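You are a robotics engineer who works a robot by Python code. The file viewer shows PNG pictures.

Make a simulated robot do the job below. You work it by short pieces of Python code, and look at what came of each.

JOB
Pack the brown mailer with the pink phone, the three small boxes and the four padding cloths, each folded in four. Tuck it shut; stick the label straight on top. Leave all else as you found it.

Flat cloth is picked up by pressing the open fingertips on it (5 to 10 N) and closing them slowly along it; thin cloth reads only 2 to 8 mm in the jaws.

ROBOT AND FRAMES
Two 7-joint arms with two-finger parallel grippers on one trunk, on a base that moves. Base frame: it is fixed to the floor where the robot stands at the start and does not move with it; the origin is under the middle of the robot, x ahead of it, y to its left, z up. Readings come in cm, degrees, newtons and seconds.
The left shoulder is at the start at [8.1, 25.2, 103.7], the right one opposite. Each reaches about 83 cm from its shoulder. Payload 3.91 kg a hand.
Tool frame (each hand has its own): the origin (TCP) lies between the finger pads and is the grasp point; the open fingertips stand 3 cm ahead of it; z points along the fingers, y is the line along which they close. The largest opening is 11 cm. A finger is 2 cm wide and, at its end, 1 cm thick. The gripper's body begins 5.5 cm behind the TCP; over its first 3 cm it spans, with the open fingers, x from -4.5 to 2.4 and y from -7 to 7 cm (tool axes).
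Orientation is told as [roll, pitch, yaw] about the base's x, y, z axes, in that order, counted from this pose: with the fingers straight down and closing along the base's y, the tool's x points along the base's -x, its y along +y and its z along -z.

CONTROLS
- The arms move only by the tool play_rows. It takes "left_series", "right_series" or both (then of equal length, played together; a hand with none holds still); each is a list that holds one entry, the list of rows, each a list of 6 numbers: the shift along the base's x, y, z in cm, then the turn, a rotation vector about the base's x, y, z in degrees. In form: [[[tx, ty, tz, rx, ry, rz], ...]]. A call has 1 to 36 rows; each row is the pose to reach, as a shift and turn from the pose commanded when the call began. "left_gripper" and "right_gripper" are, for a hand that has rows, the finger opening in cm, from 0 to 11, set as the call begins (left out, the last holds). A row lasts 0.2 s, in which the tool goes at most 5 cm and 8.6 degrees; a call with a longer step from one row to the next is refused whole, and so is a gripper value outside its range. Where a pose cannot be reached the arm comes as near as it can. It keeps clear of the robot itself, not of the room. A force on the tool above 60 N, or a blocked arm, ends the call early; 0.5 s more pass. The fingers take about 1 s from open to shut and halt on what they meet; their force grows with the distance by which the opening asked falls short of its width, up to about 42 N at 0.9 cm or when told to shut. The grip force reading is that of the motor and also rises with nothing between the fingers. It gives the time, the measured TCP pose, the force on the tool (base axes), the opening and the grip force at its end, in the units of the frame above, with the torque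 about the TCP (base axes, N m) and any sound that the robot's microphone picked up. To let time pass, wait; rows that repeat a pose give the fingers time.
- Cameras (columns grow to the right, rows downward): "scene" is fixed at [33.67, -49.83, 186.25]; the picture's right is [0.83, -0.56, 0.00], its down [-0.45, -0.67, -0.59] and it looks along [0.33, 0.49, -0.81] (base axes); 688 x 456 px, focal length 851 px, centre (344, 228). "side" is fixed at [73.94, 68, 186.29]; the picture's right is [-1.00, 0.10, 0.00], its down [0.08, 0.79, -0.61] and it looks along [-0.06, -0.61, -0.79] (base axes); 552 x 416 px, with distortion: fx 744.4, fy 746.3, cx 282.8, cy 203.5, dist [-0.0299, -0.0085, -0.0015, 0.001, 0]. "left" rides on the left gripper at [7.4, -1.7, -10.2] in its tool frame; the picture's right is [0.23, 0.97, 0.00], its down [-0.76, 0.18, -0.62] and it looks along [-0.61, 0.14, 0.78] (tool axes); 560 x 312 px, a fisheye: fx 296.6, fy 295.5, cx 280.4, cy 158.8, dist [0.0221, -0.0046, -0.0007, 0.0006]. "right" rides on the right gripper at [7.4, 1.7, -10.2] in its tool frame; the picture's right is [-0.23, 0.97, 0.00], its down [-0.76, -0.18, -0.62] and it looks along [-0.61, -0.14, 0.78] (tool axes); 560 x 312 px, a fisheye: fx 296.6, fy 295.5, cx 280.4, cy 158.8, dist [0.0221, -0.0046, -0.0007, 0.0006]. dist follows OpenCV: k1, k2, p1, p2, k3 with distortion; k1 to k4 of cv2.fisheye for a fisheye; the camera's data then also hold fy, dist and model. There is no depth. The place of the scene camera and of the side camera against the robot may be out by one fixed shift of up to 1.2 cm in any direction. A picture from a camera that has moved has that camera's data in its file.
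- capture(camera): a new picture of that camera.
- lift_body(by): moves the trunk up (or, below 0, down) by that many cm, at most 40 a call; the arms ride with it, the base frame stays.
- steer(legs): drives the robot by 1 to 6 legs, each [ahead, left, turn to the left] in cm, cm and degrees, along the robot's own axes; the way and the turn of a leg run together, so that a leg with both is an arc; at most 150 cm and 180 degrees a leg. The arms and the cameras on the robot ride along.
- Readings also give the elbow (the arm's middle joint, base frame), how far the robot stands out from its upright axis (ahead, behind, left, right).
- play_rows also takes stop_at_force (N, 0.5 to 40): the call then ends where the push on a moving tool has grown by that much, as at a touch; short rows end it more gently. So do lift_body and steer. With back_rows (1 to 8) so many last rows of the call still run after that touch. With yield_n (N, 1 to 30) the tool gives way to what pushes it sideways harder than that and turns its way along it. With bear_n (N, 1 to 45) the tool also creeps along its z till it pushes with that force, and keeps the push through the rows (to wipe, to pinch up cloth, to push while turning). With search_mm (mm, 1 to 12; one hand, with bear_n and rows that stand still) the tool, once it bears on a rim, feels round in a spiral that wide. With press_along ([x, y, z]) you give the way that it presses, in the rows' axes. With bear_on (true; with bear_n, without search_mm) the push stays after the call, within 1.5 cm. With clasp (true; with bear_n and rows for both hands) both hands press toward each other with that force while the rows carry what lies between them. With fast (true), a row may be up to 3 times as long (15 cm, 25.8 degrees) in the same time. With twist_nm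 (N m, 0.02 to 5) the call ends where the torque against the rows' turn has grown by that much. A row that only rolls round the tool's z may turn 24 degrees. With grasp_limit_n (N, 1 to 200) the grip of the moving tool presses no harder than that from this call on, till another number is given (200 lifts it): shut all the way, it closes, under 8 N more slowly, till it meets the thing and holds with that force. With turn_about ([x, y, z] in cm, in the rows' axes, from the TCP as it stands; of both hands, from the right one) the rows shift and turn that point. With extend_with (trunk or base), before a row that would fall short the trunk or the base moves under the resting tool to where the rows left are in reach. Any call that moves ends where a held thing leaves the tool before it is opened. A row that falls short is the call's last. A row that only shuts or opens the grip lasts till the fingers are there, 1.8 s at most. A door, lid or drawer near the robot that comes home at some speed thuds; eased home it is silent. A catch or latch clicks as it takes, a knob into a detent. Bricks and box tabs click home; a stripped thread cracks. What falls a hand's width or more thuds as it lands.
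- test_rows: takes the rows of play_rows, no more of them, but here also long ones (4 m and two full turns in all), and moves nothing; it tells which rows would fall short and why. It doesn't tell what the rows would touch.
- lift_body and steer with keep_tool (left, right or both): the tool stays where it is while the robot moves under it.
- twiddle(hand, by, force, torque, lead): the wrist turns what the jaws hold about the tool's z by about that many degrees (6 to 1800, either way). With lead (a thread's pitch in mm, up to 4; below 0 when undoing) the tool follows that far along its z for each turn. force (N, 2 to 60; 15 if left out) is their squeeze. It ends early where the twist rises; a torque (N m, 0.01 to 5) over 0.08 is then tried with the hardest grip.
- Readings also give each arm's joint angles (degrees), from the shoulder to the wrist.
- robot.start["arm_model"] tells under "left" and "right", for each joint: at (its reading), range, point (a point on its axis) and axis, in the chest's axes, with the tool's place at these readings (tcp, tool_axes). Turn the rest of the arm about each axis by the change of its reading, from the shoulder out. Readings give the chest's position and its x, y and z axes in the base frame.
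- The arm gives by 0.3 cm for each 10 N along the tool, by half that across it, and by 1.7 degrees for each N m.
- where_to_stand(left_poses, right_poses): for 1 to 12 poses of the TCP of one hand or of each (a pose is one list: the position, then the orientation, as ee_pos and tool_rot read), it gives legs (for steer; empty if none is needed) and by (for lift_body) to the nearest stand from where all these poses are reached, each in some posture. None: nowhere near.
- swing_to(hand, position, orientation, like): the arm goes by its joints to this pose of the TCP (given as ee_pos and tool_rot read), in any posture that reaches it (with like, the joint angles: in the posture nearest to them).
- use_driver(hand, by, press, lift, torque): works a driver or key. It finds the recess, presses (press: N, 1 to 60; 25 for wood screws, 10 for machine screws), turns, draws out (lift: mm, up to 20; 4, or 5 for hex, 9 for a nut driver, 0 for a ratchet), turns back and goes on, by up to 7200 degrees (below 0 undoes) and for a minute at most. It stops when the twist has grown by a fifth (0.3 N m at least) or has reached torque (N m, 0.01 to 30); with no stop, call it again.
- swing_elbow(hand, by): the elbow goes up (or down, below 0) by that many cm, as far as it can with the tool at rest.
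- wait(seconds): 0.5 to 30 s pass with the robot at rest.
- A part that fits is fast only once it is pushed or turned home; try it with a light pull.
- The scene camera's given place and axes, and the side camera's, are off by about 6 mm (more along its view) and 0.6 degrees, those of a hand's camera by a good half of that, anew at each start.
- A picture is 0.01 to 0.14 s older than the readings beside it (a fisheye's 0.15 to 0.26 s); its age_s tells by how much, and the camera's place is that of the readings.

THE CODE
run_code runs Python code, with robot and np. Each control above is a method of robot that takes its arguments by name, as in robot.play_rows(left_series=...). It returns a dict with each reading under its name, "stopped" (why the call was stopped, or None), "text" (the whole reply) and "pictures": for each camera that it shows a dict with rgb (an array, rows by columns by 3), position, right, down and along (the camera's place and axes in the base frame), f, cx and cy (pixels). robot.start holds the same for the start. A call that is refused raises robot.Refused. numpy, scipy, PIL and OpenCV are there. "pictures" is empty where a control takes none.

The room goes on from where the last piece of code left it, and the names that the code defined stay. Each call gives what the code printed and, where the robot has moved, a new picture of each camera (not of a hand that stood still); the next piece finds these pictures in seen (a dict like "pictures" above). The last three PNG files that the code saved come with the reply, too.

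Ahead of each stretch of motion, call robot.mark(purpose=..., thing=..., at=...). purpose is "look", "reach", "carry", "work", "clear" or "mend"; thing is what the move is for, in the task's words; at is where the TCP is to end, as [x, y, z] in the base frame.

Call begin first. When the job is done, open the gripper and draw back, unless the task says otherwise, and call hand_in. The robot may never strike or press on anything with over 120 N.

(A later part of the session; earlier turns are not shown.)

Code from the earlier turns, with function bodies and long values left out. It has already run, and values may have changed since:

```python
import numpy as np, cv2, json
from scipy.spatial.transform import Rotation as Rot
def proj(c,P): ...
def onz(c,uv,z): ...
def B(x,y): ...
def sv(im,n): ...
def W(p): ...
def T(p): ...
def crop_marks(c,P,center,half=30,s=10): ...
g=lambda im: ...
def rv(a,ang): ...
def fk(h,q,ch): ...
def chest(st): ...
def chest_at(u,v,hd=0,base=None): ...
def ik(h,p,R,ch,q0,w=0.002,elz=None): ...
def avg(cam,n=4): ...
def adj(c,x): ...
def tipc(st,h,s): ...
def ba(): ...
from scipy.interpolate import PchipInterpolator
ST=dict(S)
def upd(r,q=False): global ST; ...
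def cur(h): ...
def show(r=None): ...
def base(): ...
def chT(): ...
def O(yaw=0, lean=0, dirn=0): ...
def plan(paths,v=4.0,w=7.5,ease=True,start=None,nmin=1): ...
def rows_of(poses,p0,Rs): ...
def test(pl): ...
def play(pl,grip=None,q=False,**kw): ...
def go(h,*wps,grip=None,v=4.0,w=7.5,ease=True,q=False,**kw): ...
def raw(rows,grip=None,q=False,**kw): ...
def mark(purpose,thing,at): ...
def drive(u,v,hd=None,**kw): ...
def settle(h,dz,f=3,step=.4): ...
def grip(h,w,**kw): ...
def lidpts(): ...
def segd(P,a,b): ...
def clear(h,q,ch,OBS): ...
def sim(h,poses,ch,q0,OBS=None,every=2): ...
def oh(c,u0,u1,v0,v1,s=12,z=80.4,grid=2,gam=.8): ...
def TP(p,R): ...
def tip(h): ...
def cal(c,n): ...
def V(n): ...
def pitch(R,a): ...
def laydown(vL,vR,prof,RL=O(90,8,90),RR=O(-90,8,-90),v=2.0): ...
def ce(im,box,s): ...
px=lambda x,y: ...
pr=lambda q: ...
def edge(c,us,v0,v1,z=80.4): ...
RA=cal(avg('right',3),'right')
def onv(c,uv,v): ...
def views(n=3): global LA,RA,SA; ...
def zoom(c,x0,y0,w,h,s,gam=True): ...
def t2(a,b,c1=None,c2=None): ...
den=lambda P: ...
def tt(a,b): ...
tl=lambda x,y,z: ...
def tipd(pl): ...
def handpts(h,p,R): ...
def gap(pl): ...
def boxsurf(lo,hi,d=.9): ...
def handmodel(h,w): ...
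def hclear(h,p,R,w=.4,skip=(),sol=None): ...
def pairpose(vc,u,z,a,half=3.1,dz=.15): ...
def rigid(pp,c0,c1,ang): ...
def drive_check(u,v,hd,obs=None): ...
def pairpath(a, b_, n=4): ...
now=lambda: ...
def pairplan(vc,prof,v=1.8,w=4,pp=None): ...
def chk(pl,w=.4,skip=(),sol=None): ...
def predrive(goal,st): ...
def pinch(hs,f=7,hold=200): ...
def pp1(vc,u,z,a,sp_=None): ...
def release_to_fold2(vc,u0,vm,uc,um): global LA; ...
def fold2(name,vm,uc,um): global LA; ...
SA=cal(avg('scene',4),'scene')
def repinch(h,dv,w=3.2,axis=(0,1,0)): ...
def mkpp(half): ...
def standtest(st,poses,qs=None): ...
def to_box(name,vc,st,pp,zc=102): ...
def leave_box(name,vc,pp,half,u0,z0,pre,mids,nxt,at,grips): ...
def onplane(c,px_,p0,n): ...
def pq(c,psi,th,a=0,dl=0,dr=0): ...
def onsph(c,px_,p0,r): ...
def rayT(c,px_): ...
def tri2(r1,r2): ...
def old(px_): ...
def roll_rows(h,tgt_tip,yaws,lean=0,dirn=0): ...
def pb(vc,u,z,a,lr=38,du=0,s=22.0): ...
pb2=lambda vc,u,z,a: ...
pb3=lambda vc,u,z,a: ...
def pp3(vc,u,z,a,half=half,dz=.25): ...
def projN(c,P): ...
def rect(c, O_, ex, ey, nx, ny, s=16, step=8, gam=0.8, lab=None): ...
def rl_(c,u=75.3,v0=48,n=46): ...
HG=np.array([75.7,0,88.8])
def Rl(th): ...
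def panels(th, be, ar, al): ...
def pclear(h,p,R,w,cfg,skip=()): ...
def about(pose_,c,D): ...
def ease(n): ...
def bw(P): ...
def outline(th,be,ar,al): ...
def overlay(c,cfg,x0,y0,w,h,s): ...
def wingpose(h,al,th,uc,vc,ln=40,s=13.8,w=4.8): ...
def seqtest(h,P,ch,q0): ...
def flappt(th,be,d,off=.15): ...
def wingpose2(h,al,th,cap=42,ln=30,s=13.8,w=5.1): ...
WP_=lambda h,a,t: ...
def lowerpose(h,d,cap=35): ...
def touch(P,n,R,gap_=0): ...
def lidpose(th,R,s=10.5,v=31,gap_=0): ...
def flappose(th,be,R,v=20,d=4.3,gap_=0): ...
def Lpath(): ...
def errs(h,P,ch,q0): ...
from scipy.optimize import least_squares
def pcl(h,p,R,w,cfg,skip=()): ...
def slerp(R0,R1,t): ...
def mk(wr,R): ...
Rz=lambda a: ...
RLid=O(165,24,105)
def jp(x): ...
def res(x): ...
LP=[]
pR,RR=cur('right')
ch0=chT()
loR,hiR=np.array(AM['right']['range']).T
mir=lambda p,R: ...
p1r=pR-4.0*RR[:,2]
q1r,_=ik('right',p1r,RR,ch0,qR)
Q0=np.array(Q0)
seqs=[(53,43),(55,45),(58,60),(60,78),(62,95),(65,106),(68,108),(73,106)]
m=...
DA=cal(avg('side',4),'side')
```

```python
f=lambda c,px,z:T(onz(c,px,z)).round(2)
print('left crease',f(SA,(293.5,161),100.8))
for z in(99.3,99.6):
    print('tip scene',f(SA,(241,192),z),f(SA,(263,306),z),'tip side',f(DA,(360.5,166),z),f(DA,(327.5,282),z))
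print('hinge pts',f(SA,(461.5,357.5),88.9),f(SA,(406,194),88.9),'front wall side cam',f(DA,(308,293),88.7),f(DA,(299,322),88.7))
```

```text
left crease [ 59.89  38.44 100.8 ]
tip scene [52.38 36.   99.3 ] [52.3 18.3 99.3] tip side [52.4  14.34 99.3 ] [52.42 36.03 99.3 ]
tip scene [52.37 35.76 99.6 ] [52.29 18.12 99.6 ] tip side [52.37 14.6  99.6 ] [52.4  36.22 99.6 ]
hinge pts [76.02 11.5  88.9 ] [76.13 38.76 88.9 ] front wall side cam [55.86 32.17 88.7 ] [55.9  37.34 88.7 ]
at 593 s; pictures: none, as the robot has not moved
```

```python
LL=20.0
_p=panels
def panels(th,be,ar,al):
    o=_p(th,be,ar,al);a=o['flap'];o['flap']=(a[0],a[1],[-.2,11.9,0],[.2,38.45,7.7]);return o
RFl=O(-175,42,-150)
pe,Re=flappose(53.4,46,RFl,v=25,d=5.0,gap_=1.5)
wps=[mir(*LP[3]),mir(*LP[7]),mir(*LP[11]),(pe+[0,-5,2],Re),(pe,Re)]
Q0=[];q=q1r
for a,b in zip([(p1r,RR)]+wps,wps):
    for t in np.linspace(0,1,5)[1:]: q,e=ik('right',a[0]+t*(b[0]-a[0]),slerp(a[1],b[1],t),ch0,q)
    Q0.append(q)
Q0=np.array(Q0);qe=Q0[-1]
kk=np.array([0,1,2,3.2,4.6]);ss=np.linspace(0,4.6,20)[1:]
def jp(x): return PchipInterpolator(kk,np.vstack([q1r,x.reshape(3,7),qe]))(ss)
def res(x):
    Q=jp(x);r=[];prev=None
    for i,q in enumerate(Q):
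        P,R=fk('right',q,ch0);c=pcl('right',P[-1],R,1.6,(53.4,46,86,86))
        r.append(np.maximum((1.2 if i<2 or i>17 else 2.2)-c,0)*3)
        if prev is not None: r.append((P[-1]-prev[0])*.25);r.append(Rot.from_matrix(R@prev[1].T).as_rotvec(degrees=True)*.12)
        prev=(P[-1],R)
    r.append(np.diff(Q,axis=0).ravel()*.03)
    return np.concatenate(r)
s=least_squares(res,np.clip(Q0[:3],loR+m[:7]*0+np.array([3,3,2,4,4,3,4])+.1,hiR-np.array([3,3,2,4,4,3,4])-.1).ravel(),bounds=(np.tile(loR+np.array([3,3,2,4,4,3,4]),3),np.tile(hiR-np.array([3,3,2,4,4,3,4]),3)),diff_step=1e-3,max_nfev=25)
RP=[]
for q in jp(s.x):
    P,R=fk('right',q,ch0);RP.append((P[-1],R));print(q.round().astype(int),P[-1].round(1),pclear('right',P[-1],R,1.6,(53.4,46,86,86)))
PR=[cur('right')]*2+plan({'right':[(p1r,RR)]+[RP[i] for i in (1,3,5,7,9,11,13,15,17,18)]},v=3.2,w=7)['right']
print([pclear('right',p,R,1.6,(53.4,46,86,86))[0] for p,R in PR])
t=test({'right':PR})
```

```text
[ 129    5 -141  139 -153  112  157] [54.2 11.8 93.5] (1.2, 'wr0')
[ 129    4 -140  139 -145  112  156] [53.2 10.9 93.2] (1.6, 'wr0')
[ 130    3 -139  139 -139  112  155] [52.6 10.  93.2] (2.2, 'wr0')
[ 130    3 -138  139 -136  112  154] [52.4  9.6 93.4] (2.4, 'wr0')
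[ 131    5 -139  139 -137  110  151] [52.9  8.7 93.3] (2.2, 'rightw')
[ 132   11 -141  139 -138  104  146] [53.7  6.2 92.2] (2.6, 'front')
[ 133   18 -143  139 -140   97  139] [54.2  3.4 91. ] (3.1, 'flap')
[ 135   25 -144  139 -141   90  133] [54.5  1.5 90.2] (2.9, 'flap')
[ 138   29 -144  139 -140   84  126] [55.1  0.9 90.8] (2.1, 'flap')
[ 143   34 -142  138 -134   78  117] [56.4  0.6 92.9] (2.2, 'flap')
[ 148   38 -139  136 -126   72  109] [57.8  1.1 96.1] (2.9, 'flap')
[ 153   41 -136  135 -119   67  102] [58.9  2.3 99.7] (3.2, 'flap')
[ 156   43 -133  134 -116   64   98] [ 59.6   4.  102.5] (5.3, 'flap')
[ 156   42 -130  134 -116   62   98] [ 59.8   5.9 103.9] (3.9, 'wr2')
[ 156   41 -127  134 -116   61  100] [ 59.8   8.3 105.2] (2.2, 'lid')
[ 155   38 -124  135 -116   60  103] [ 59.3  11.4 106.1] (2.4, 'flap')
[ 154   33 -121  135 -118   59  108] [ 58.2  15.  106.4] (2.5, 'flap')
[ 152   28 -118  135 -120   59  116] [ 56.3  19.2 105.9] (2.2, 'flap')
[ 149   21 -114  136 -123   59  125] [ 53.   24.  104.5] (1.2, 'flap')
[-0.2, -0.2, -0.2, 0.3, 1.4, 1.6, 2.3, 2.3, 3.2, 3.1, 1.7, 2.6, 2.9, 3.3, 5.1, 3.4, 2.1, 2.3, 2.1, 2.2, 2.0, 1.5, 1.2]
23 rows: every row is in reach
at 593 s; pictures: scene, side
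```

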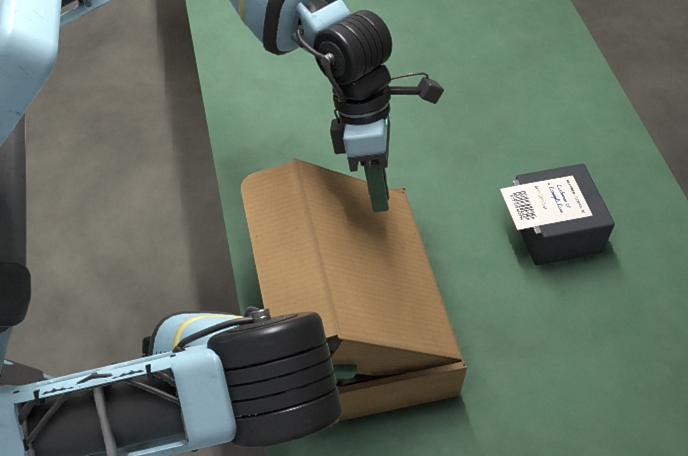

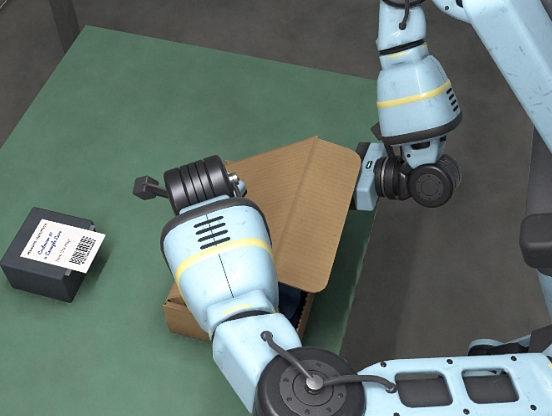

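```python
pt=lidpose(53.4,RLid,gap_=0.0)
P=plan({'left':[pt]},v=0.8)['left']
r=play({'left':P},{'left':0.0},stop_at_force=3.0)
LA=cal(avg('left',2),'left');views(2)
sv(zoom(LA,180,50,220,170,4),'a.png');sv(zoom(SA,340,170,90,80,8),'b.png')
```

```text
t 594.9 stopped: None
  > left joints allow a turn about the tool's z of: [210.0, -160.0]
l [67.97 32.23 98.58] [ 21.1  11.7 167.3] F [ 0.8  0.5 -0.2] w 0.0 g 24.2 el [ 48.  65. 120.] q [ 124   30 -103   92  -75   58   43]
r [59.02 12.1  92.86] [-15.4  73.  160.2] F [-1.   2.8  1.4] w 0.31 g 13.0 el [ 51.  -3. 122.] q [ 130    8 -146  132 -165  103  156]
at 595 s; pictures: scene, left, side, a.png, b.png
```

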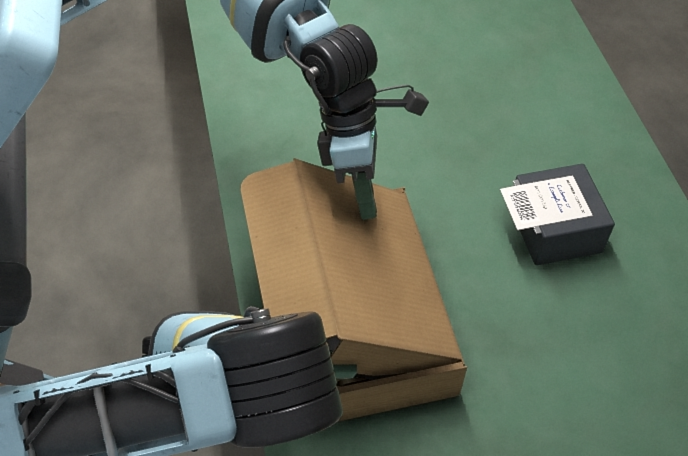

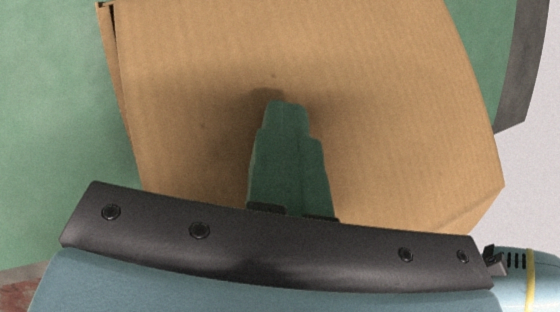

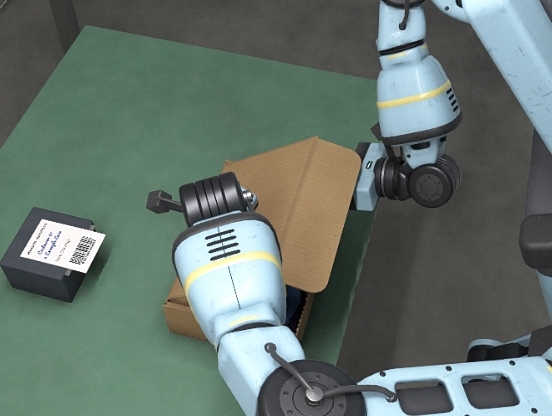

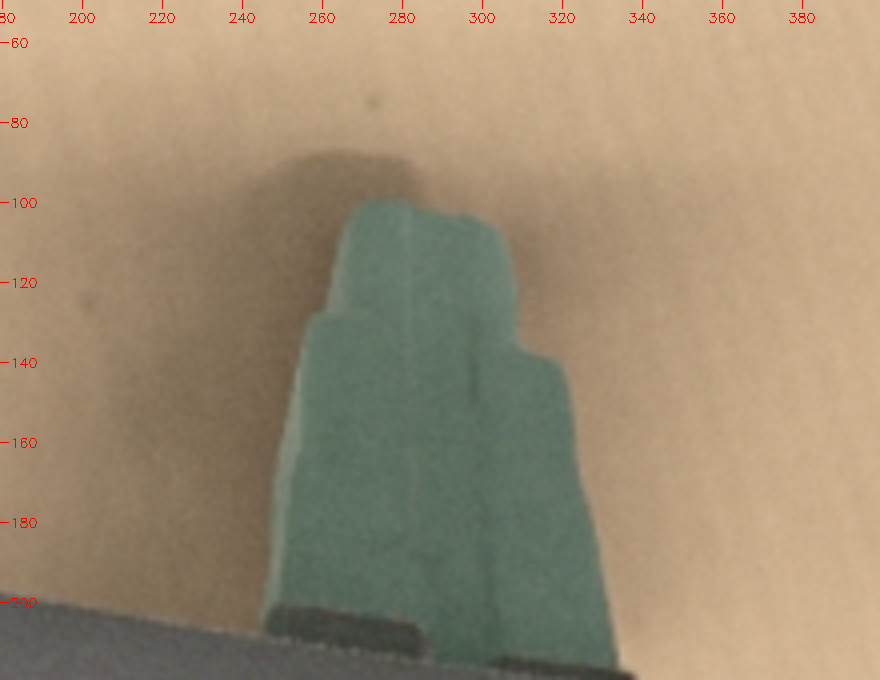

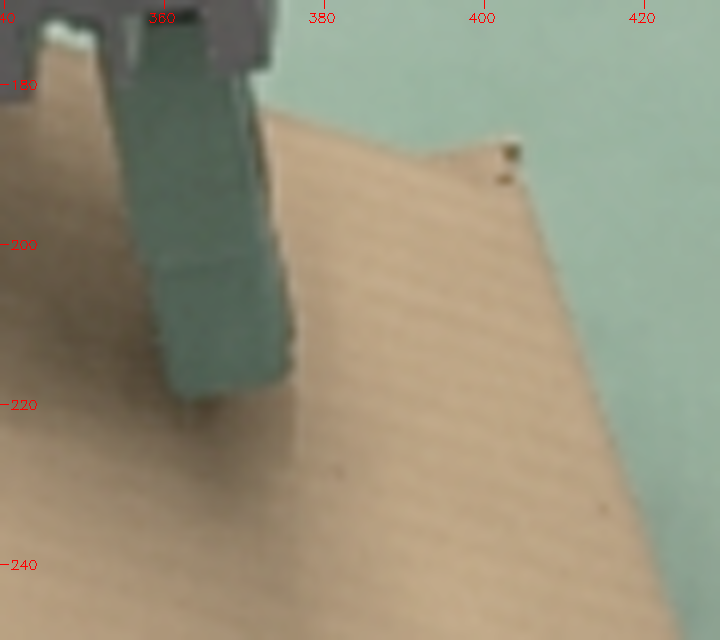

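```python
mark('reach','mailer tuck flap',RP[-1][0])
r=play({'right':PR},{'right':1.6})
views(3);DA=cal(avg('side',3),'side')
sv(overlay(SA,(53.4,46,90,90),200,120,300,320,3),'a.png');sv(overlay(DA,(53.4,46,90,90),130,100,280,290,3),'b.png')
```

```text
t 599.9 stopped: None
  > right joints allow a turn about the tool's z of: [90.0, -310.0]
l [68.02 32.21 98.58] [ 21.1  11.7 167.3] F [2.2 1.1 1.2] w 0.0 g 24.5 el [ 48.  65. 120.] q [ 124   30 -103   92  -75   58   43]
r [ 53.12  23.97 104.46] [-19.6  37.  178.3] F [ 0.4  1.7 -0.1] w 1.61 g 0.0 el [ 48. -11. 127.] q [ 136   24 -103  136 -122   70  117]
at 600 s; pictures: scene, right, side, a.png, b.png
```

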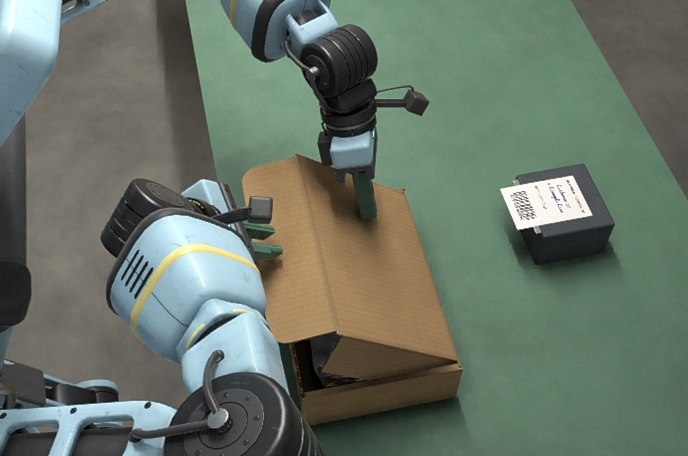

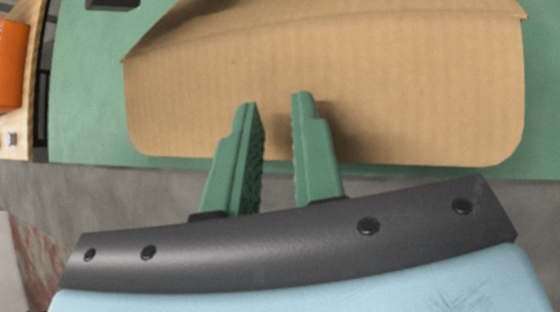

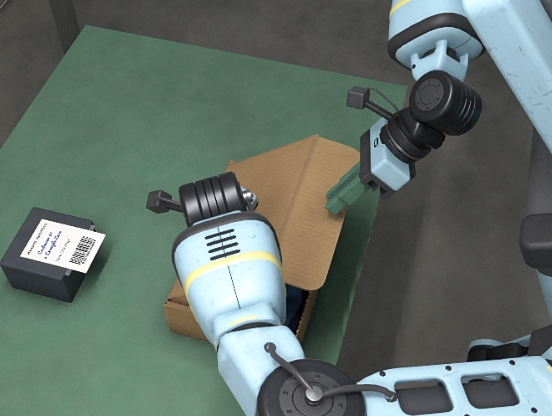

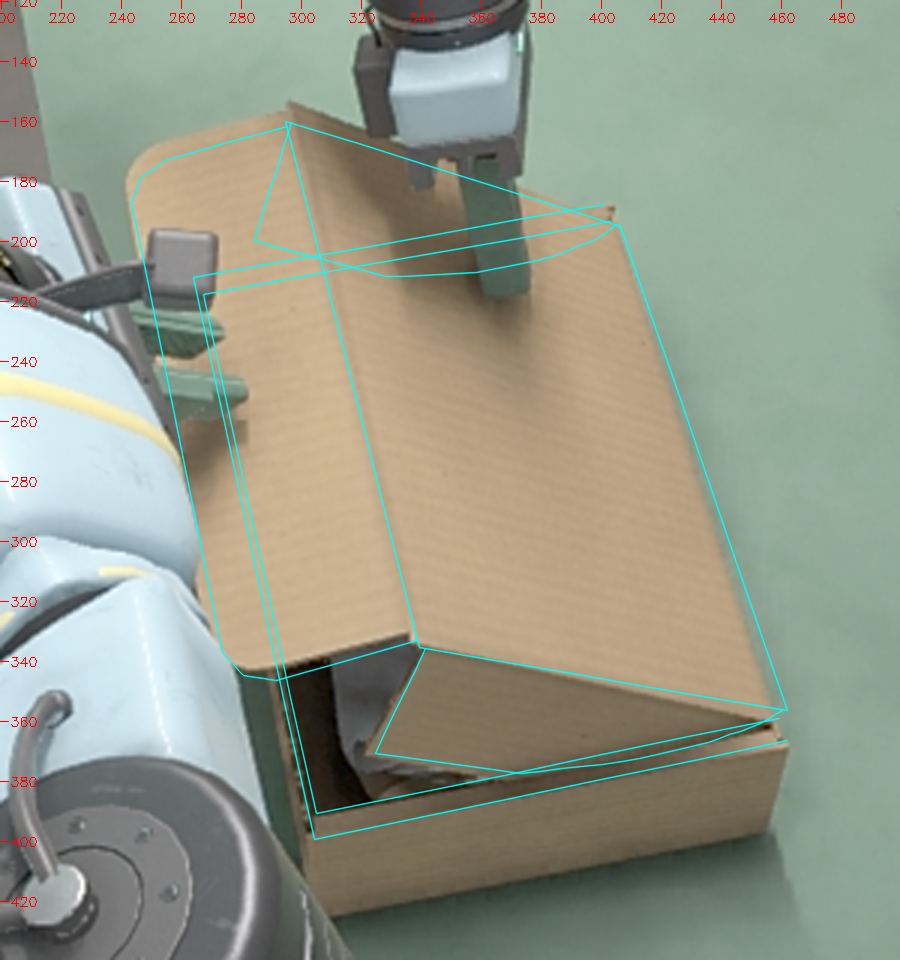

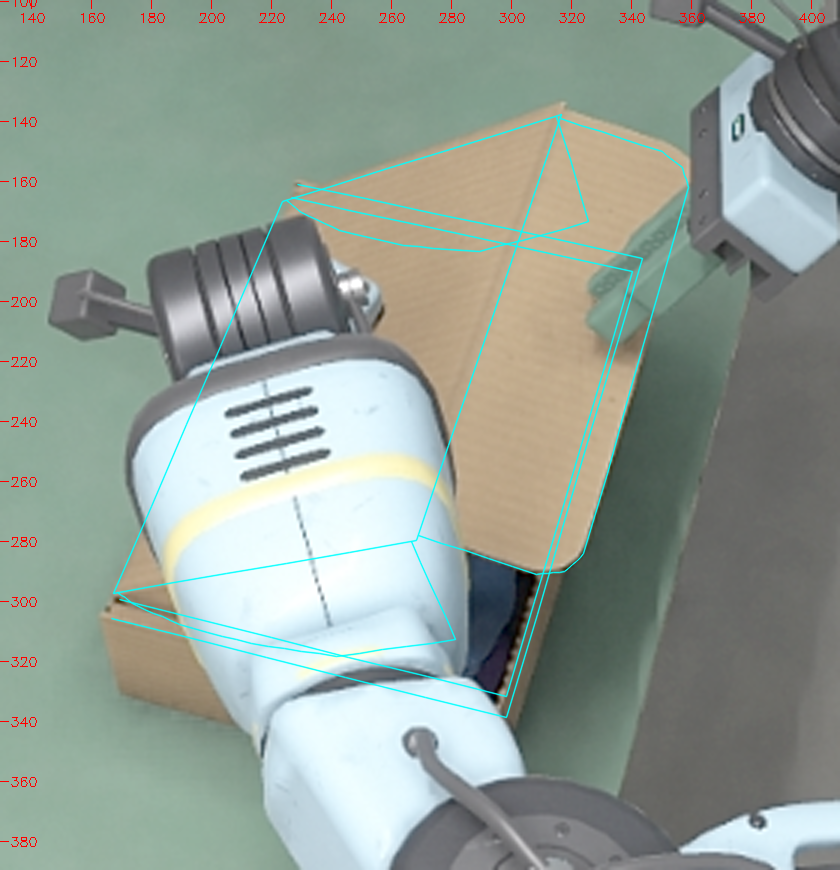

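```python
sv(zoom(SA,285,320,190,115,5),'a.png');sv(zoom(DA,150,270,180,100,5),'b.png')
print('crease R',t2((335.5,330.5),(318,136),SA,DA))
print('rear R top',f(SA,(461.5,367.5),88.7),'rear L top',f(SA,(404,188),88.7),f(DA,(163.5,304),88.7))
print('front R top',f(SA,(300.5,398),88.7),'front wall',f(SA,(290,348),88.7),f(DA,(307.5,293),88.7),f(DA,(298.5,322),88.7))
```

```text
crease R (array([ 59.8,  12. , 101.5]), np.float64(0.04))
rear R top [75.65 10.24 88.7 ] rear L top [76.19 40.07 88.7 ] [76.3  39.91 88.7 ]
front R top [54.91 10.64 88.7 ] front wall [54.93 17.77 88.7 ] [55.93 32.19 88.7 ] [55.97 37.36 88.7 ]
at 600 s; pictures: a.png, b.png
```

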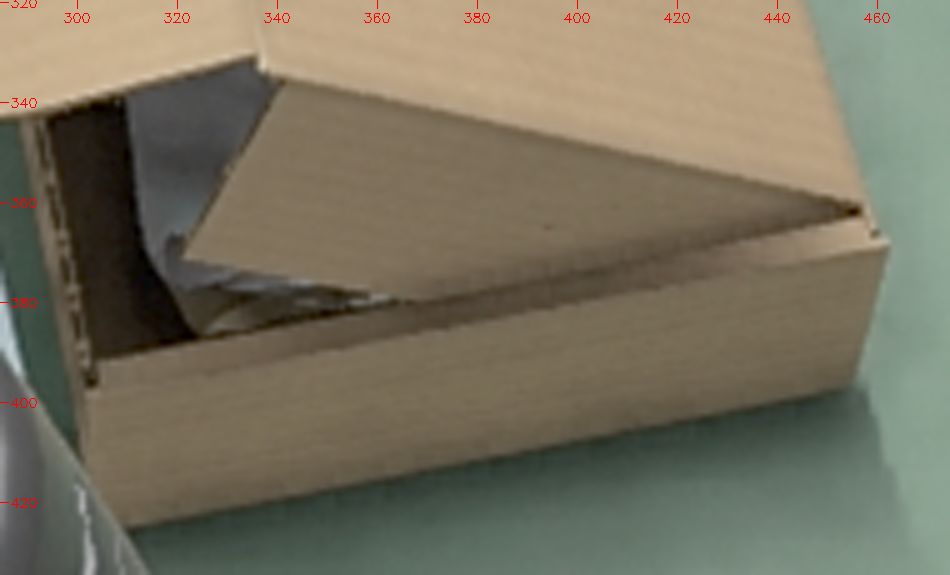

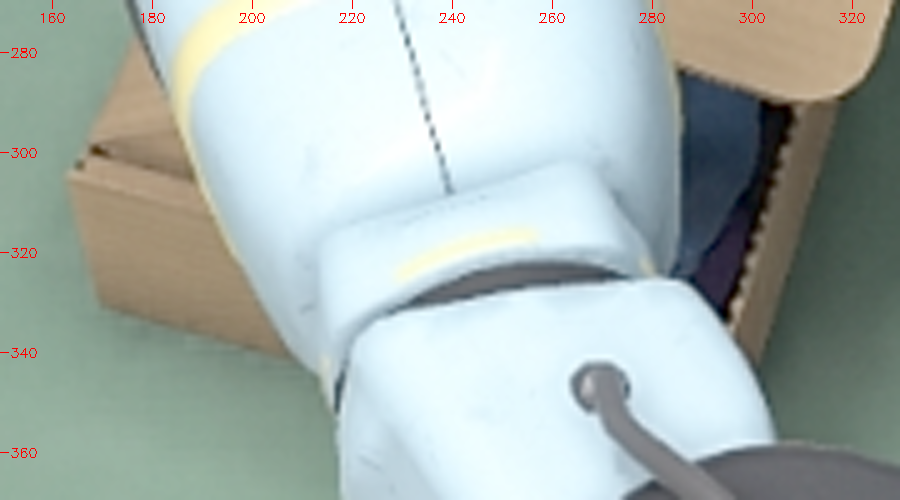

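```python
BA=-1.26;BX=np.array([-.28,.1,0])
bp=lambda P:(bw(P[0]),P[1])
def both(seq,n=1):
    return {'left':[bp(lidpose(th,RLid,gap_=-.3)) for th,be,d in seq],'right':[bp(flappose(th,be,RFl,v=25,d=d)) for th,be,d in seq]}
seq=[(53,45,5.0),(56,54,5.0),(58,68,5.0),(59.5,82,5.0),(61,95,4.9),(63.5,108,4.8)]
wp=both(seq)
for (th,be,d),a,b in zip(seq,wp['left'],wp['right']):
    inv=lambda p:p-(bw(p)-p)
    print(th,be,a[0].round(1),b[0].round(1),pclear('left',inv(a[0]),a[1],0,(th,be,88,88),skip=('lid',)),pclear('right',inv(b[0]),b[1],0,(th,be,88,88),skip=('flap',)))
pl=plan(wp,v=1.0);print('gap',gap(pl))
t=test(pl)
if 'every row' in t:
    mark('work','mailer tuck flap',wp['right'][-1][0])
    r=play(pl,{'right':0.0})
    views(3);DA=cal(avg('side',3),'side')
    sv(overlay(SA,(63.5,108,90,90),240,150,240,290,3),'a.png');sv(overlay(DA,(63.5,108,90,90),200,110,200,250,4),'b.png');sv(zoom(RA,0,0,560,260,2),'c.png')
```

```text
53 45 [67.7 32.2 98.4] [ 53.1  24.4 103.3] (3.0, 'wl1') (4.1, 'lid')
56 54 [67.4 32.2 97.9] [ 52.6  24.4 101.2] (3.4, 'wl1') (4.0, 'lid')
58 68 [67.1 32.2 97.6] [52.8 24.4 99.1] (3.7, 'wl2') (3.9, 'lid')
59.5 82 [67.  32.2 97.4] [53.2 24.4 97.7] (3.8, 'wl1') (3.8, 'lid')
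61 95 [66.8 32.2 97.2] [53.8 24.3 96.6] (4.0, 'wl1') (3.3, 'lid')
63.5 108 [66.6 32.3 96.8] [54.5 24.3 95.4] (4.3, 'wl1') (2.7, 'lid')
gap [8.7, 8.7, 8.9, 9.3, 9.5, 9.8, 10.0, 10.2, 10.3, 10.3, 10.2, 10.1]
12 rows: every row is in reach
t 602.7 stopped: None
  > left joints allow a turn about the tool's z of: [210.0, -130.0]
  > right joints allow a turn about the tool's z of: [110.0, -150.0]
l [66.51 32.23 96.82] [ 21.1  11.8 167.3] F [2.5 0.7 0.5] w 0.0 g 24.5 el [ 48.  65. 120.] q [ 123   32 -105   96  -78   56   46]
r [54.26 24.25 95.32] [-21.   37.1 177.9] F [-3.7  1.2  1.4] w 0.0 g 11.0 el [ 50. -10. 120.] q [ 124   22 -113  132 -141   68  121]
at 603 s; pictures: scene, right, left, side, a.png, b.png, c.png
```

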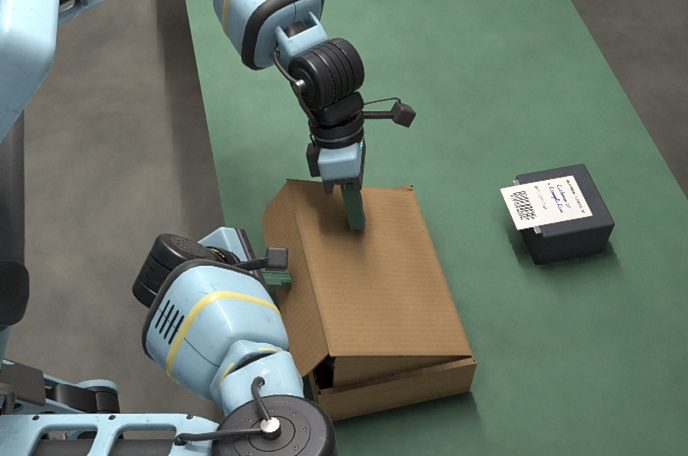

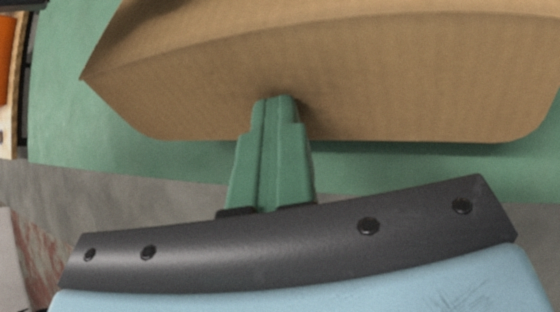

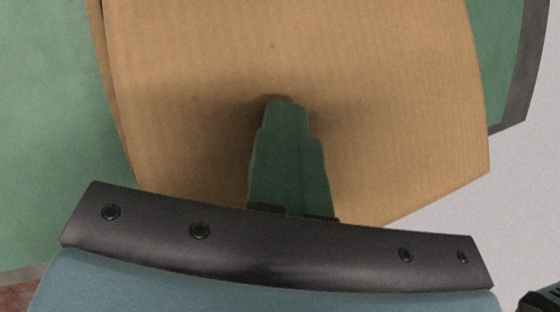

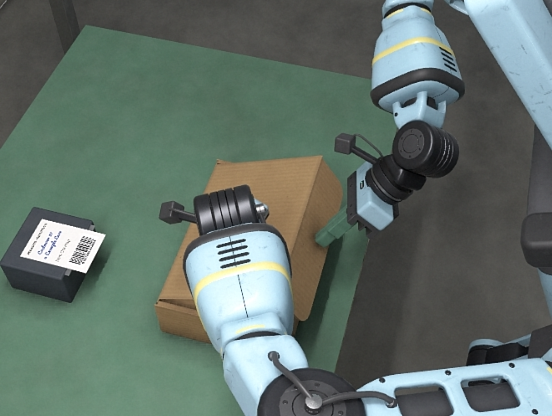

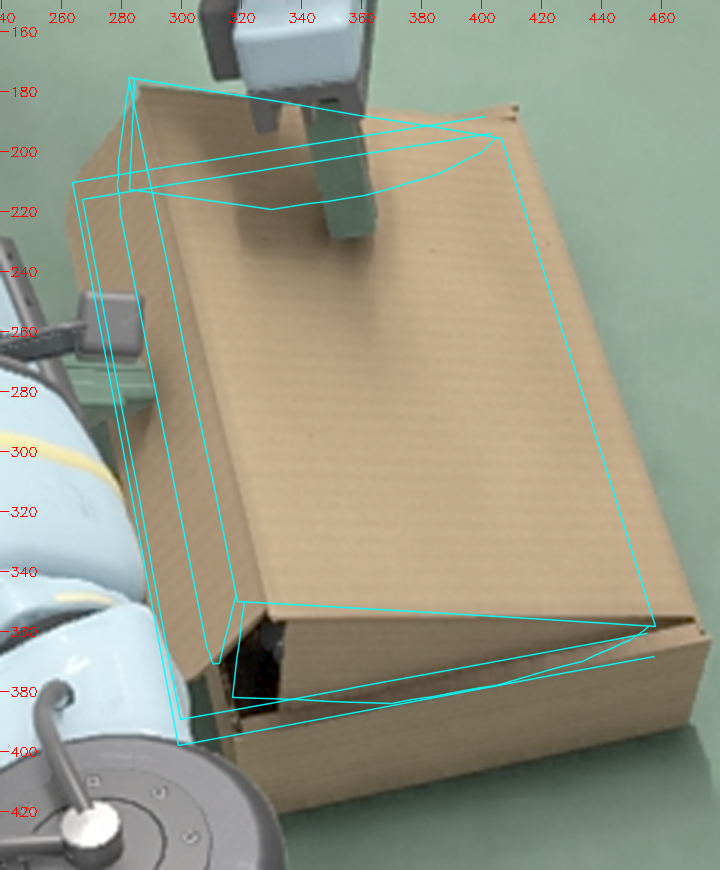

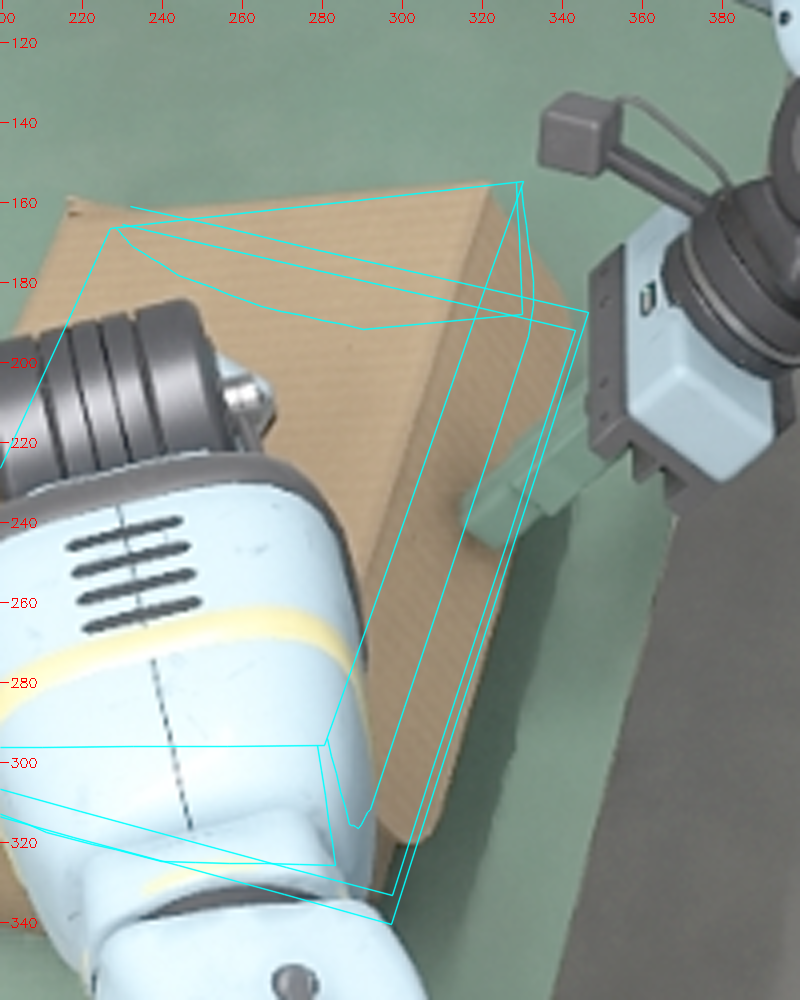

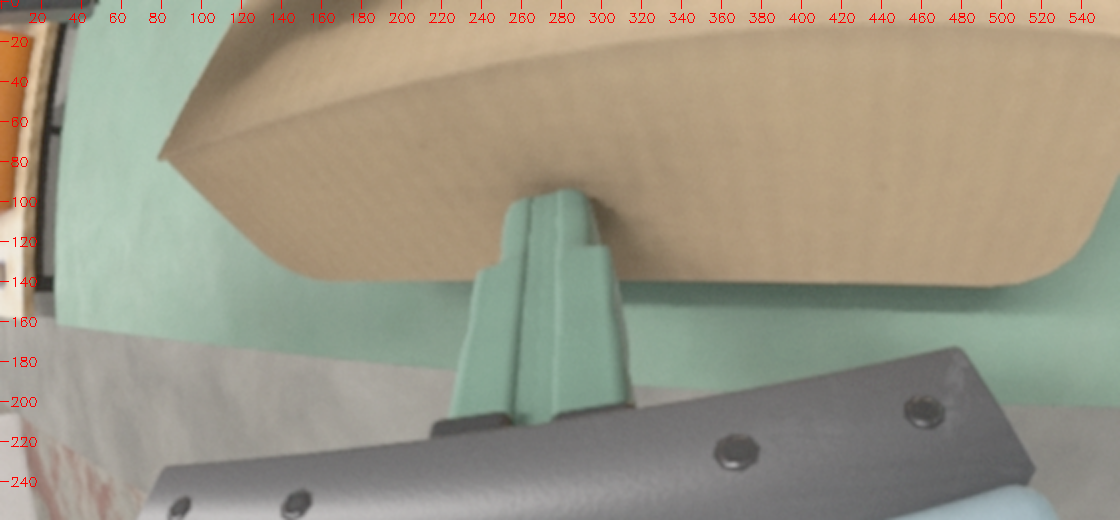

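```python
views(4);DA=cal(avg('side',4),'side')
sv(zoom(SA,280,335,205,100,5),'a.png');sv(zoom(DA,200,145,160,70,6),'b.png');sv(zoom(SA,250,165,180,80,5),'c.png')
print('crease R',t2((329.5,351),(322.5,156),SA,DA))
print('crease L',t2((81,78),(286,178.5),RA,SA))
print('rear R top',f(SA,(476.5,361.5),88.7),'rear L top',f(SA,(412,184.5),88.7),f(DA,(155.5,303),88.7),'rear R',f(DA,(216,158.5),88.7))
print('front R',f(SA,(318,392),88.7))
```

```text
crease R (array([58.9, 11.9, 97. ]), np.float64(0.03))
crease L (array([59.1, 39.6, 95.9]), np.float64(0.29))
rear R top [77.77 10.63 88.7 ] rear L top [77.52 40.45 88.7 ] [77.53 40.07 88.7 ] rear R [78.02 10.24 88.7 ]
front R [57.19 10.95 88.7 ]
at 603 s; pictures: a.png, b.png, c.png
```

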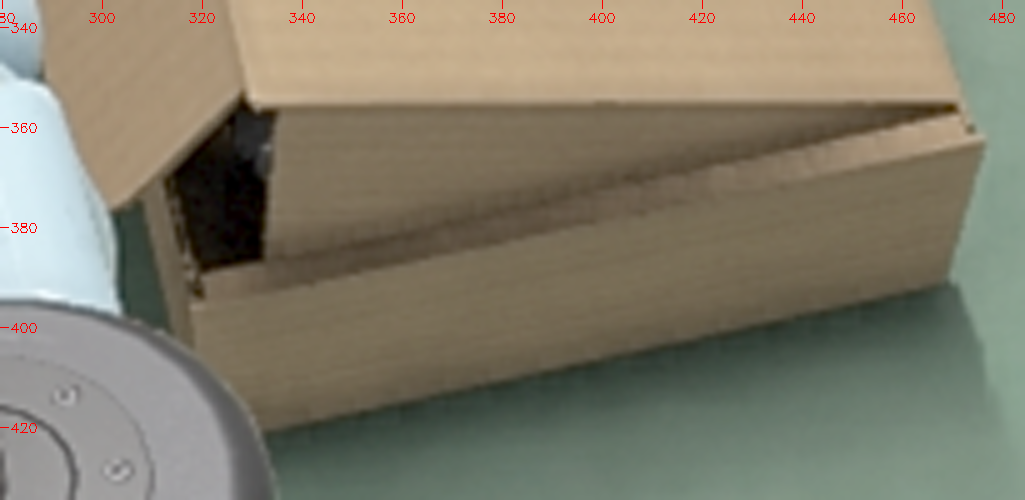

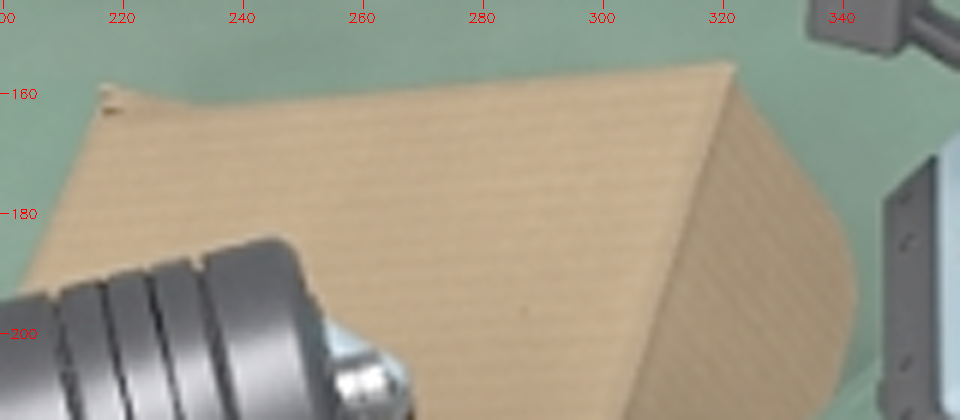

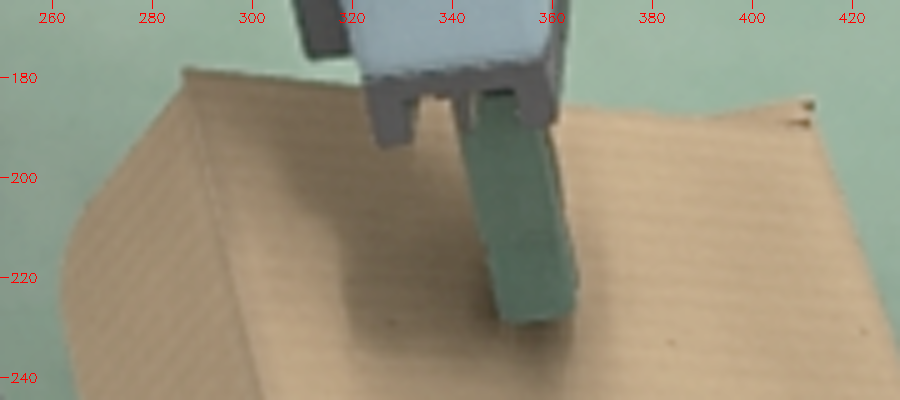

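```python
BX=np.array([1.45,.25,0]);BA=.5
def outline(th,be,ar,al):
    R=Rl(th);L=[]
    f_=lambda v,s,w=0:HG+R@[-w,v,s]
    L.append([f_(11.4,0),f_(11.4,LL+.1),f_(38.8,LL+.1),f_(38.8,0),f_(11.4,0)])
    Rf=R@Rl(be);c=HG+R@[0,0,LL+.1]
    L.append([c+Rf@[0,v,s] for v,s in((11.9,0),(11.9,5.7),(12.5,7.1),(13.9,7.7),(36.4,7.7),(37.8,7.1),(38.4,5.7),(38.4,0))])
    L.append([[76.2,10.1,88.7],[55.7,10.1,88.7],[55.7,40.1,88.7],[76.2,40.1,88.7]]);L.append([[76,11.2,88.7],[56,11.2,88.7],[56,39.1,88.7],[76,39.1,88.7]])
    return L
def tipfit(c,px,th):
    best=None
    for be in np.arange(50,125,.5):
        R=Rl(th);Rf=R@Rl(be);cc=HG+R@[0,0,LL+.1]
        Q=np.array([proj(c,W(bw(cc+Rf@[0,v,7.7]))) for v in np.linspace(13,37,100)]);e=np.linalg.norm(Q-px,axis=1).min()
        if best is None or e<best[0]: best=(round(e,1),be)
    return best
for th in(65.5,66.5):
    print(th,tipfit(SA,(264,240),th),tipfit(DA,(339,213),th),tipfit(DA,(311,305),th),tipfit(RA,(200,139.5),th),tipfit(RA,(450,142),th))
sv(overlay(SA,(66.3,82,90,90),240,150,250,290,3),'a.png');sv(overlay(DA,(66.3,82,90,90),140,130,220,230,4),'b.png');sv(overlay(RA,(66.3,82,90,90),0,0,560,260,2),'c.png')
print(tip('right'),tip('left'))
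```

```text
65.5 (np.float64(0.5), np.float64(75.5)) (np.float64(0.2), np.float64(74.5)) (np.float64(0.6), np.float64(78.0)) (np.float64(0.0), np.float64(78.0)) (np.float64(0.5), np.float64(75.5))
66.5 (np.float64(0.4), np.float64(76.5)) (np.float64(0.4), np.float64(76.0)) (np.float64(0.6), np.float64(78.5)) (np.float64(1.1), np.float64(78.0)) (np.float64(0.9), np.float64(75.5))
[55.99 25.27 93.09] [66.84 31.06 94.08]
at 603 s; pictures: a.png, b.png, c.png
```

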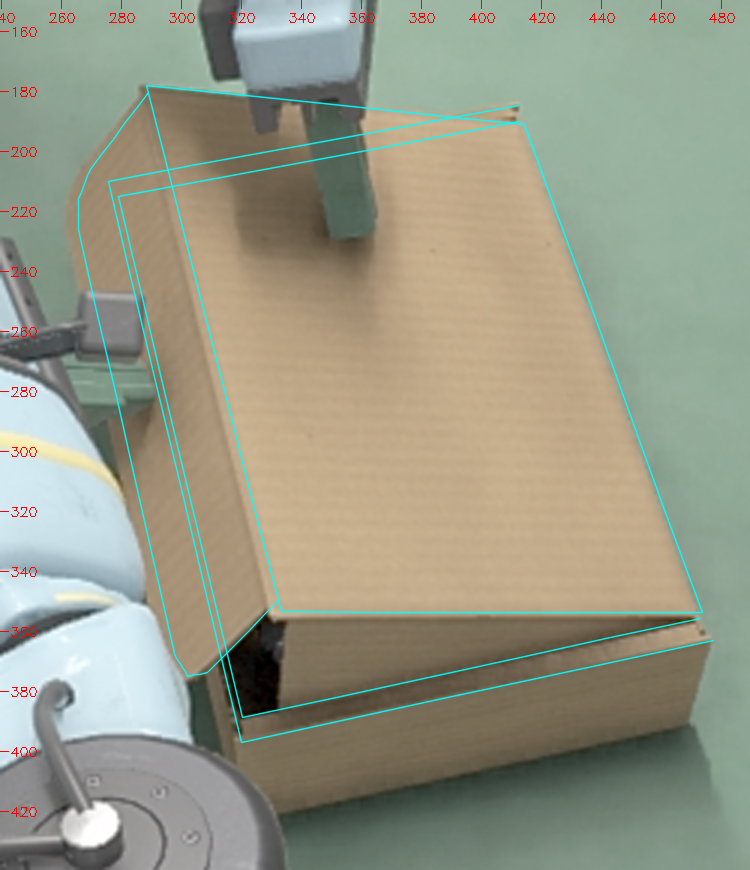

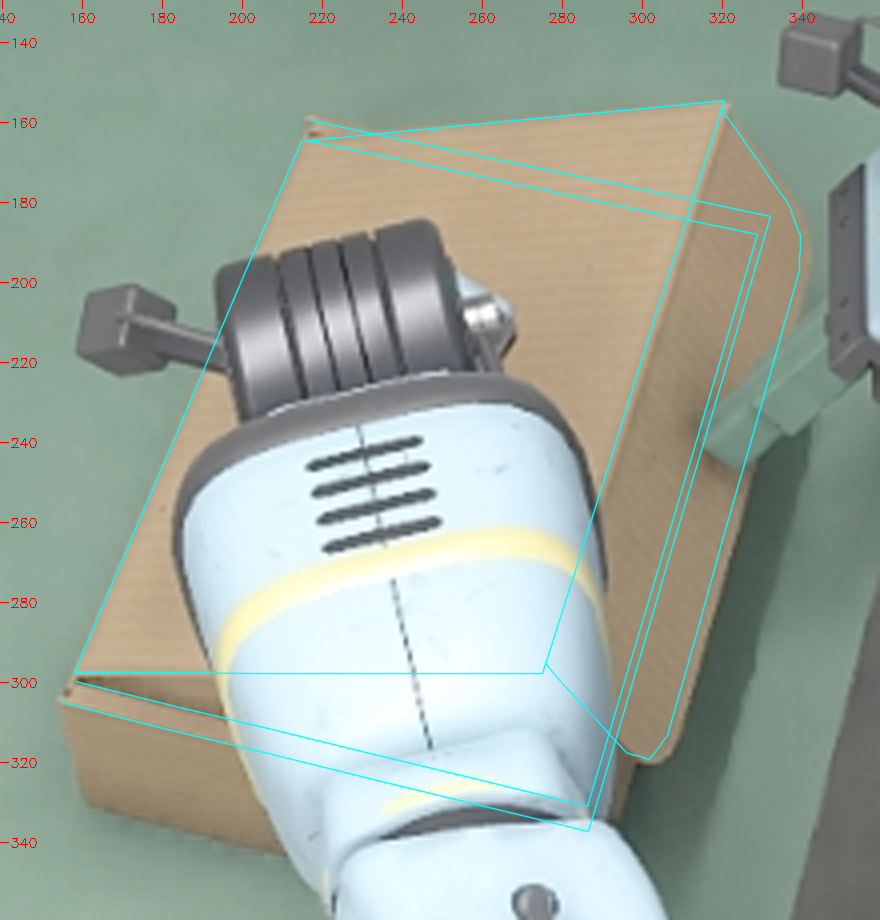

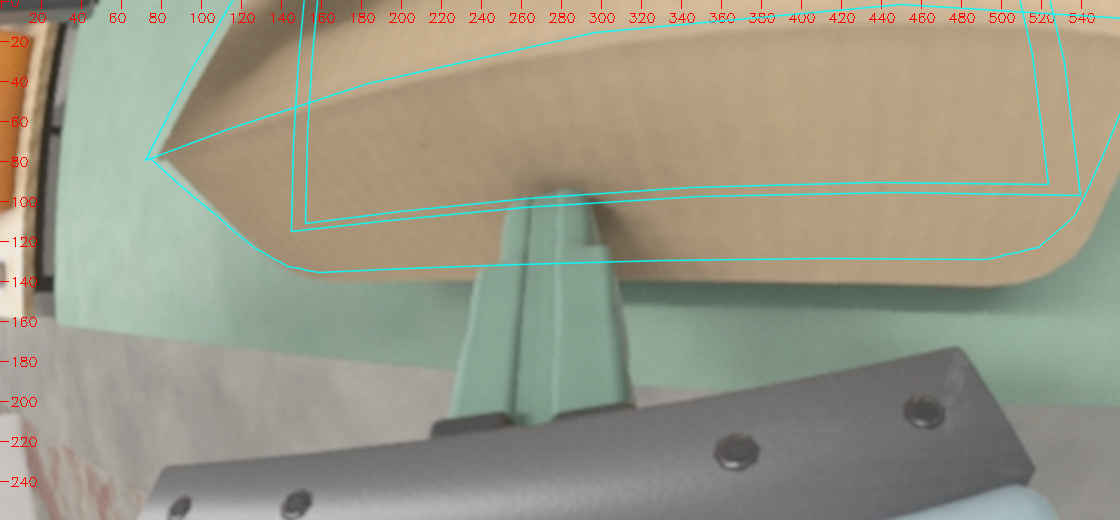

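```python
p,R=cur('right');tp=tip('right')
C=[tp+R@[a,b,0] for a in(-.9,.9) for b in(-.9,.9)]
cre=np.array([58.9,0,96.9]);phi=np.radians(145);tdir=np.array([-np.sin(phi),0,np.cos(phi)]);nout=np.array([np.cos(phi),0,np.sin(phi)])
for c in C: d=(c-cre)*[1,0,1];print(c.round(2),'along',round(d@tdir,2),'off',round(d@nout,2))
r=robot.wait(seconds=0.5) if False else None
print(ST['left_force'] if 'left_force' in ST else [k for k in ST if 'left' in k])
```

```text
[55.11 26.14 92.8 ] along 5.53 off 0.75
[55.44 24.45 92.29] along 5.77 off 0.19
[56.54 26.09 93.89] along 3.82 off 0.2
[56.87 24.39 93.37] along 4.05 off -0.36
['left_ee_pos', 'left_tool_rot', 'left_ft_force', 'left_ft_torque', 'left_width', 'left_grip_force', 'left_joint angles', 'left_elbow', 'trunk travel left (down, up)', "left joints allow a turn about the tool's z of", 'left_mean force', 'stopped in row 6 (left hand)']
at 603 s; pictures: none, as the robot has not moved
```

```python
pr,Rr=cur('right');pl_,Rl_=cur('left')
wp={'left':[(pl_+[.06,0,.15],Rl_),(pl_+[.1,0,.25],Rl_)],'right':[(pr+[.95,0,.05],Rr),(pr+[2.1,0,.2],Rr)]}
mark('work','mailer tuck flap',wp['right'][-1][0])
r=play(plan(wp,v=.55))
views(3);DA=cal(avg('side',3),'side')
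sv(overlay(SA,(65,108,90,90),240,150,250,290,3),'a.png');sv(overlay(DA,(65,108,90,90),140,130,220,230,4),'b.png');sv(overlay(RA,(65,108,90,90),0,0,560,260,2),'c.png')
```

```text
t 604.1 stopped: None
  > left joints allow a turn about the tool's z of: [210.0, -130.0]
  > right joints allow a turn about the tool's z of: [110.0, -340.0]
l [66.71 32.28 97.17] [ 20.9  11.9 167.4] F [4.1 2.  2.3] w 0.0 g 24.7 el [ 48.  65. 120.] q [ 123   32 -104   96  -78   56   46]
r [56.27 24.24 95.4 ] [-20.8  36.8 177.9] F [-5.  -0.3 -1.3] w 0.0 g 11.4 el [ 50. -10. 121.] q [ 125   23 -113  129 -139   65  119]
at 604 s; pictures: scene, right, left, side, a.png, b.png, c.png
```

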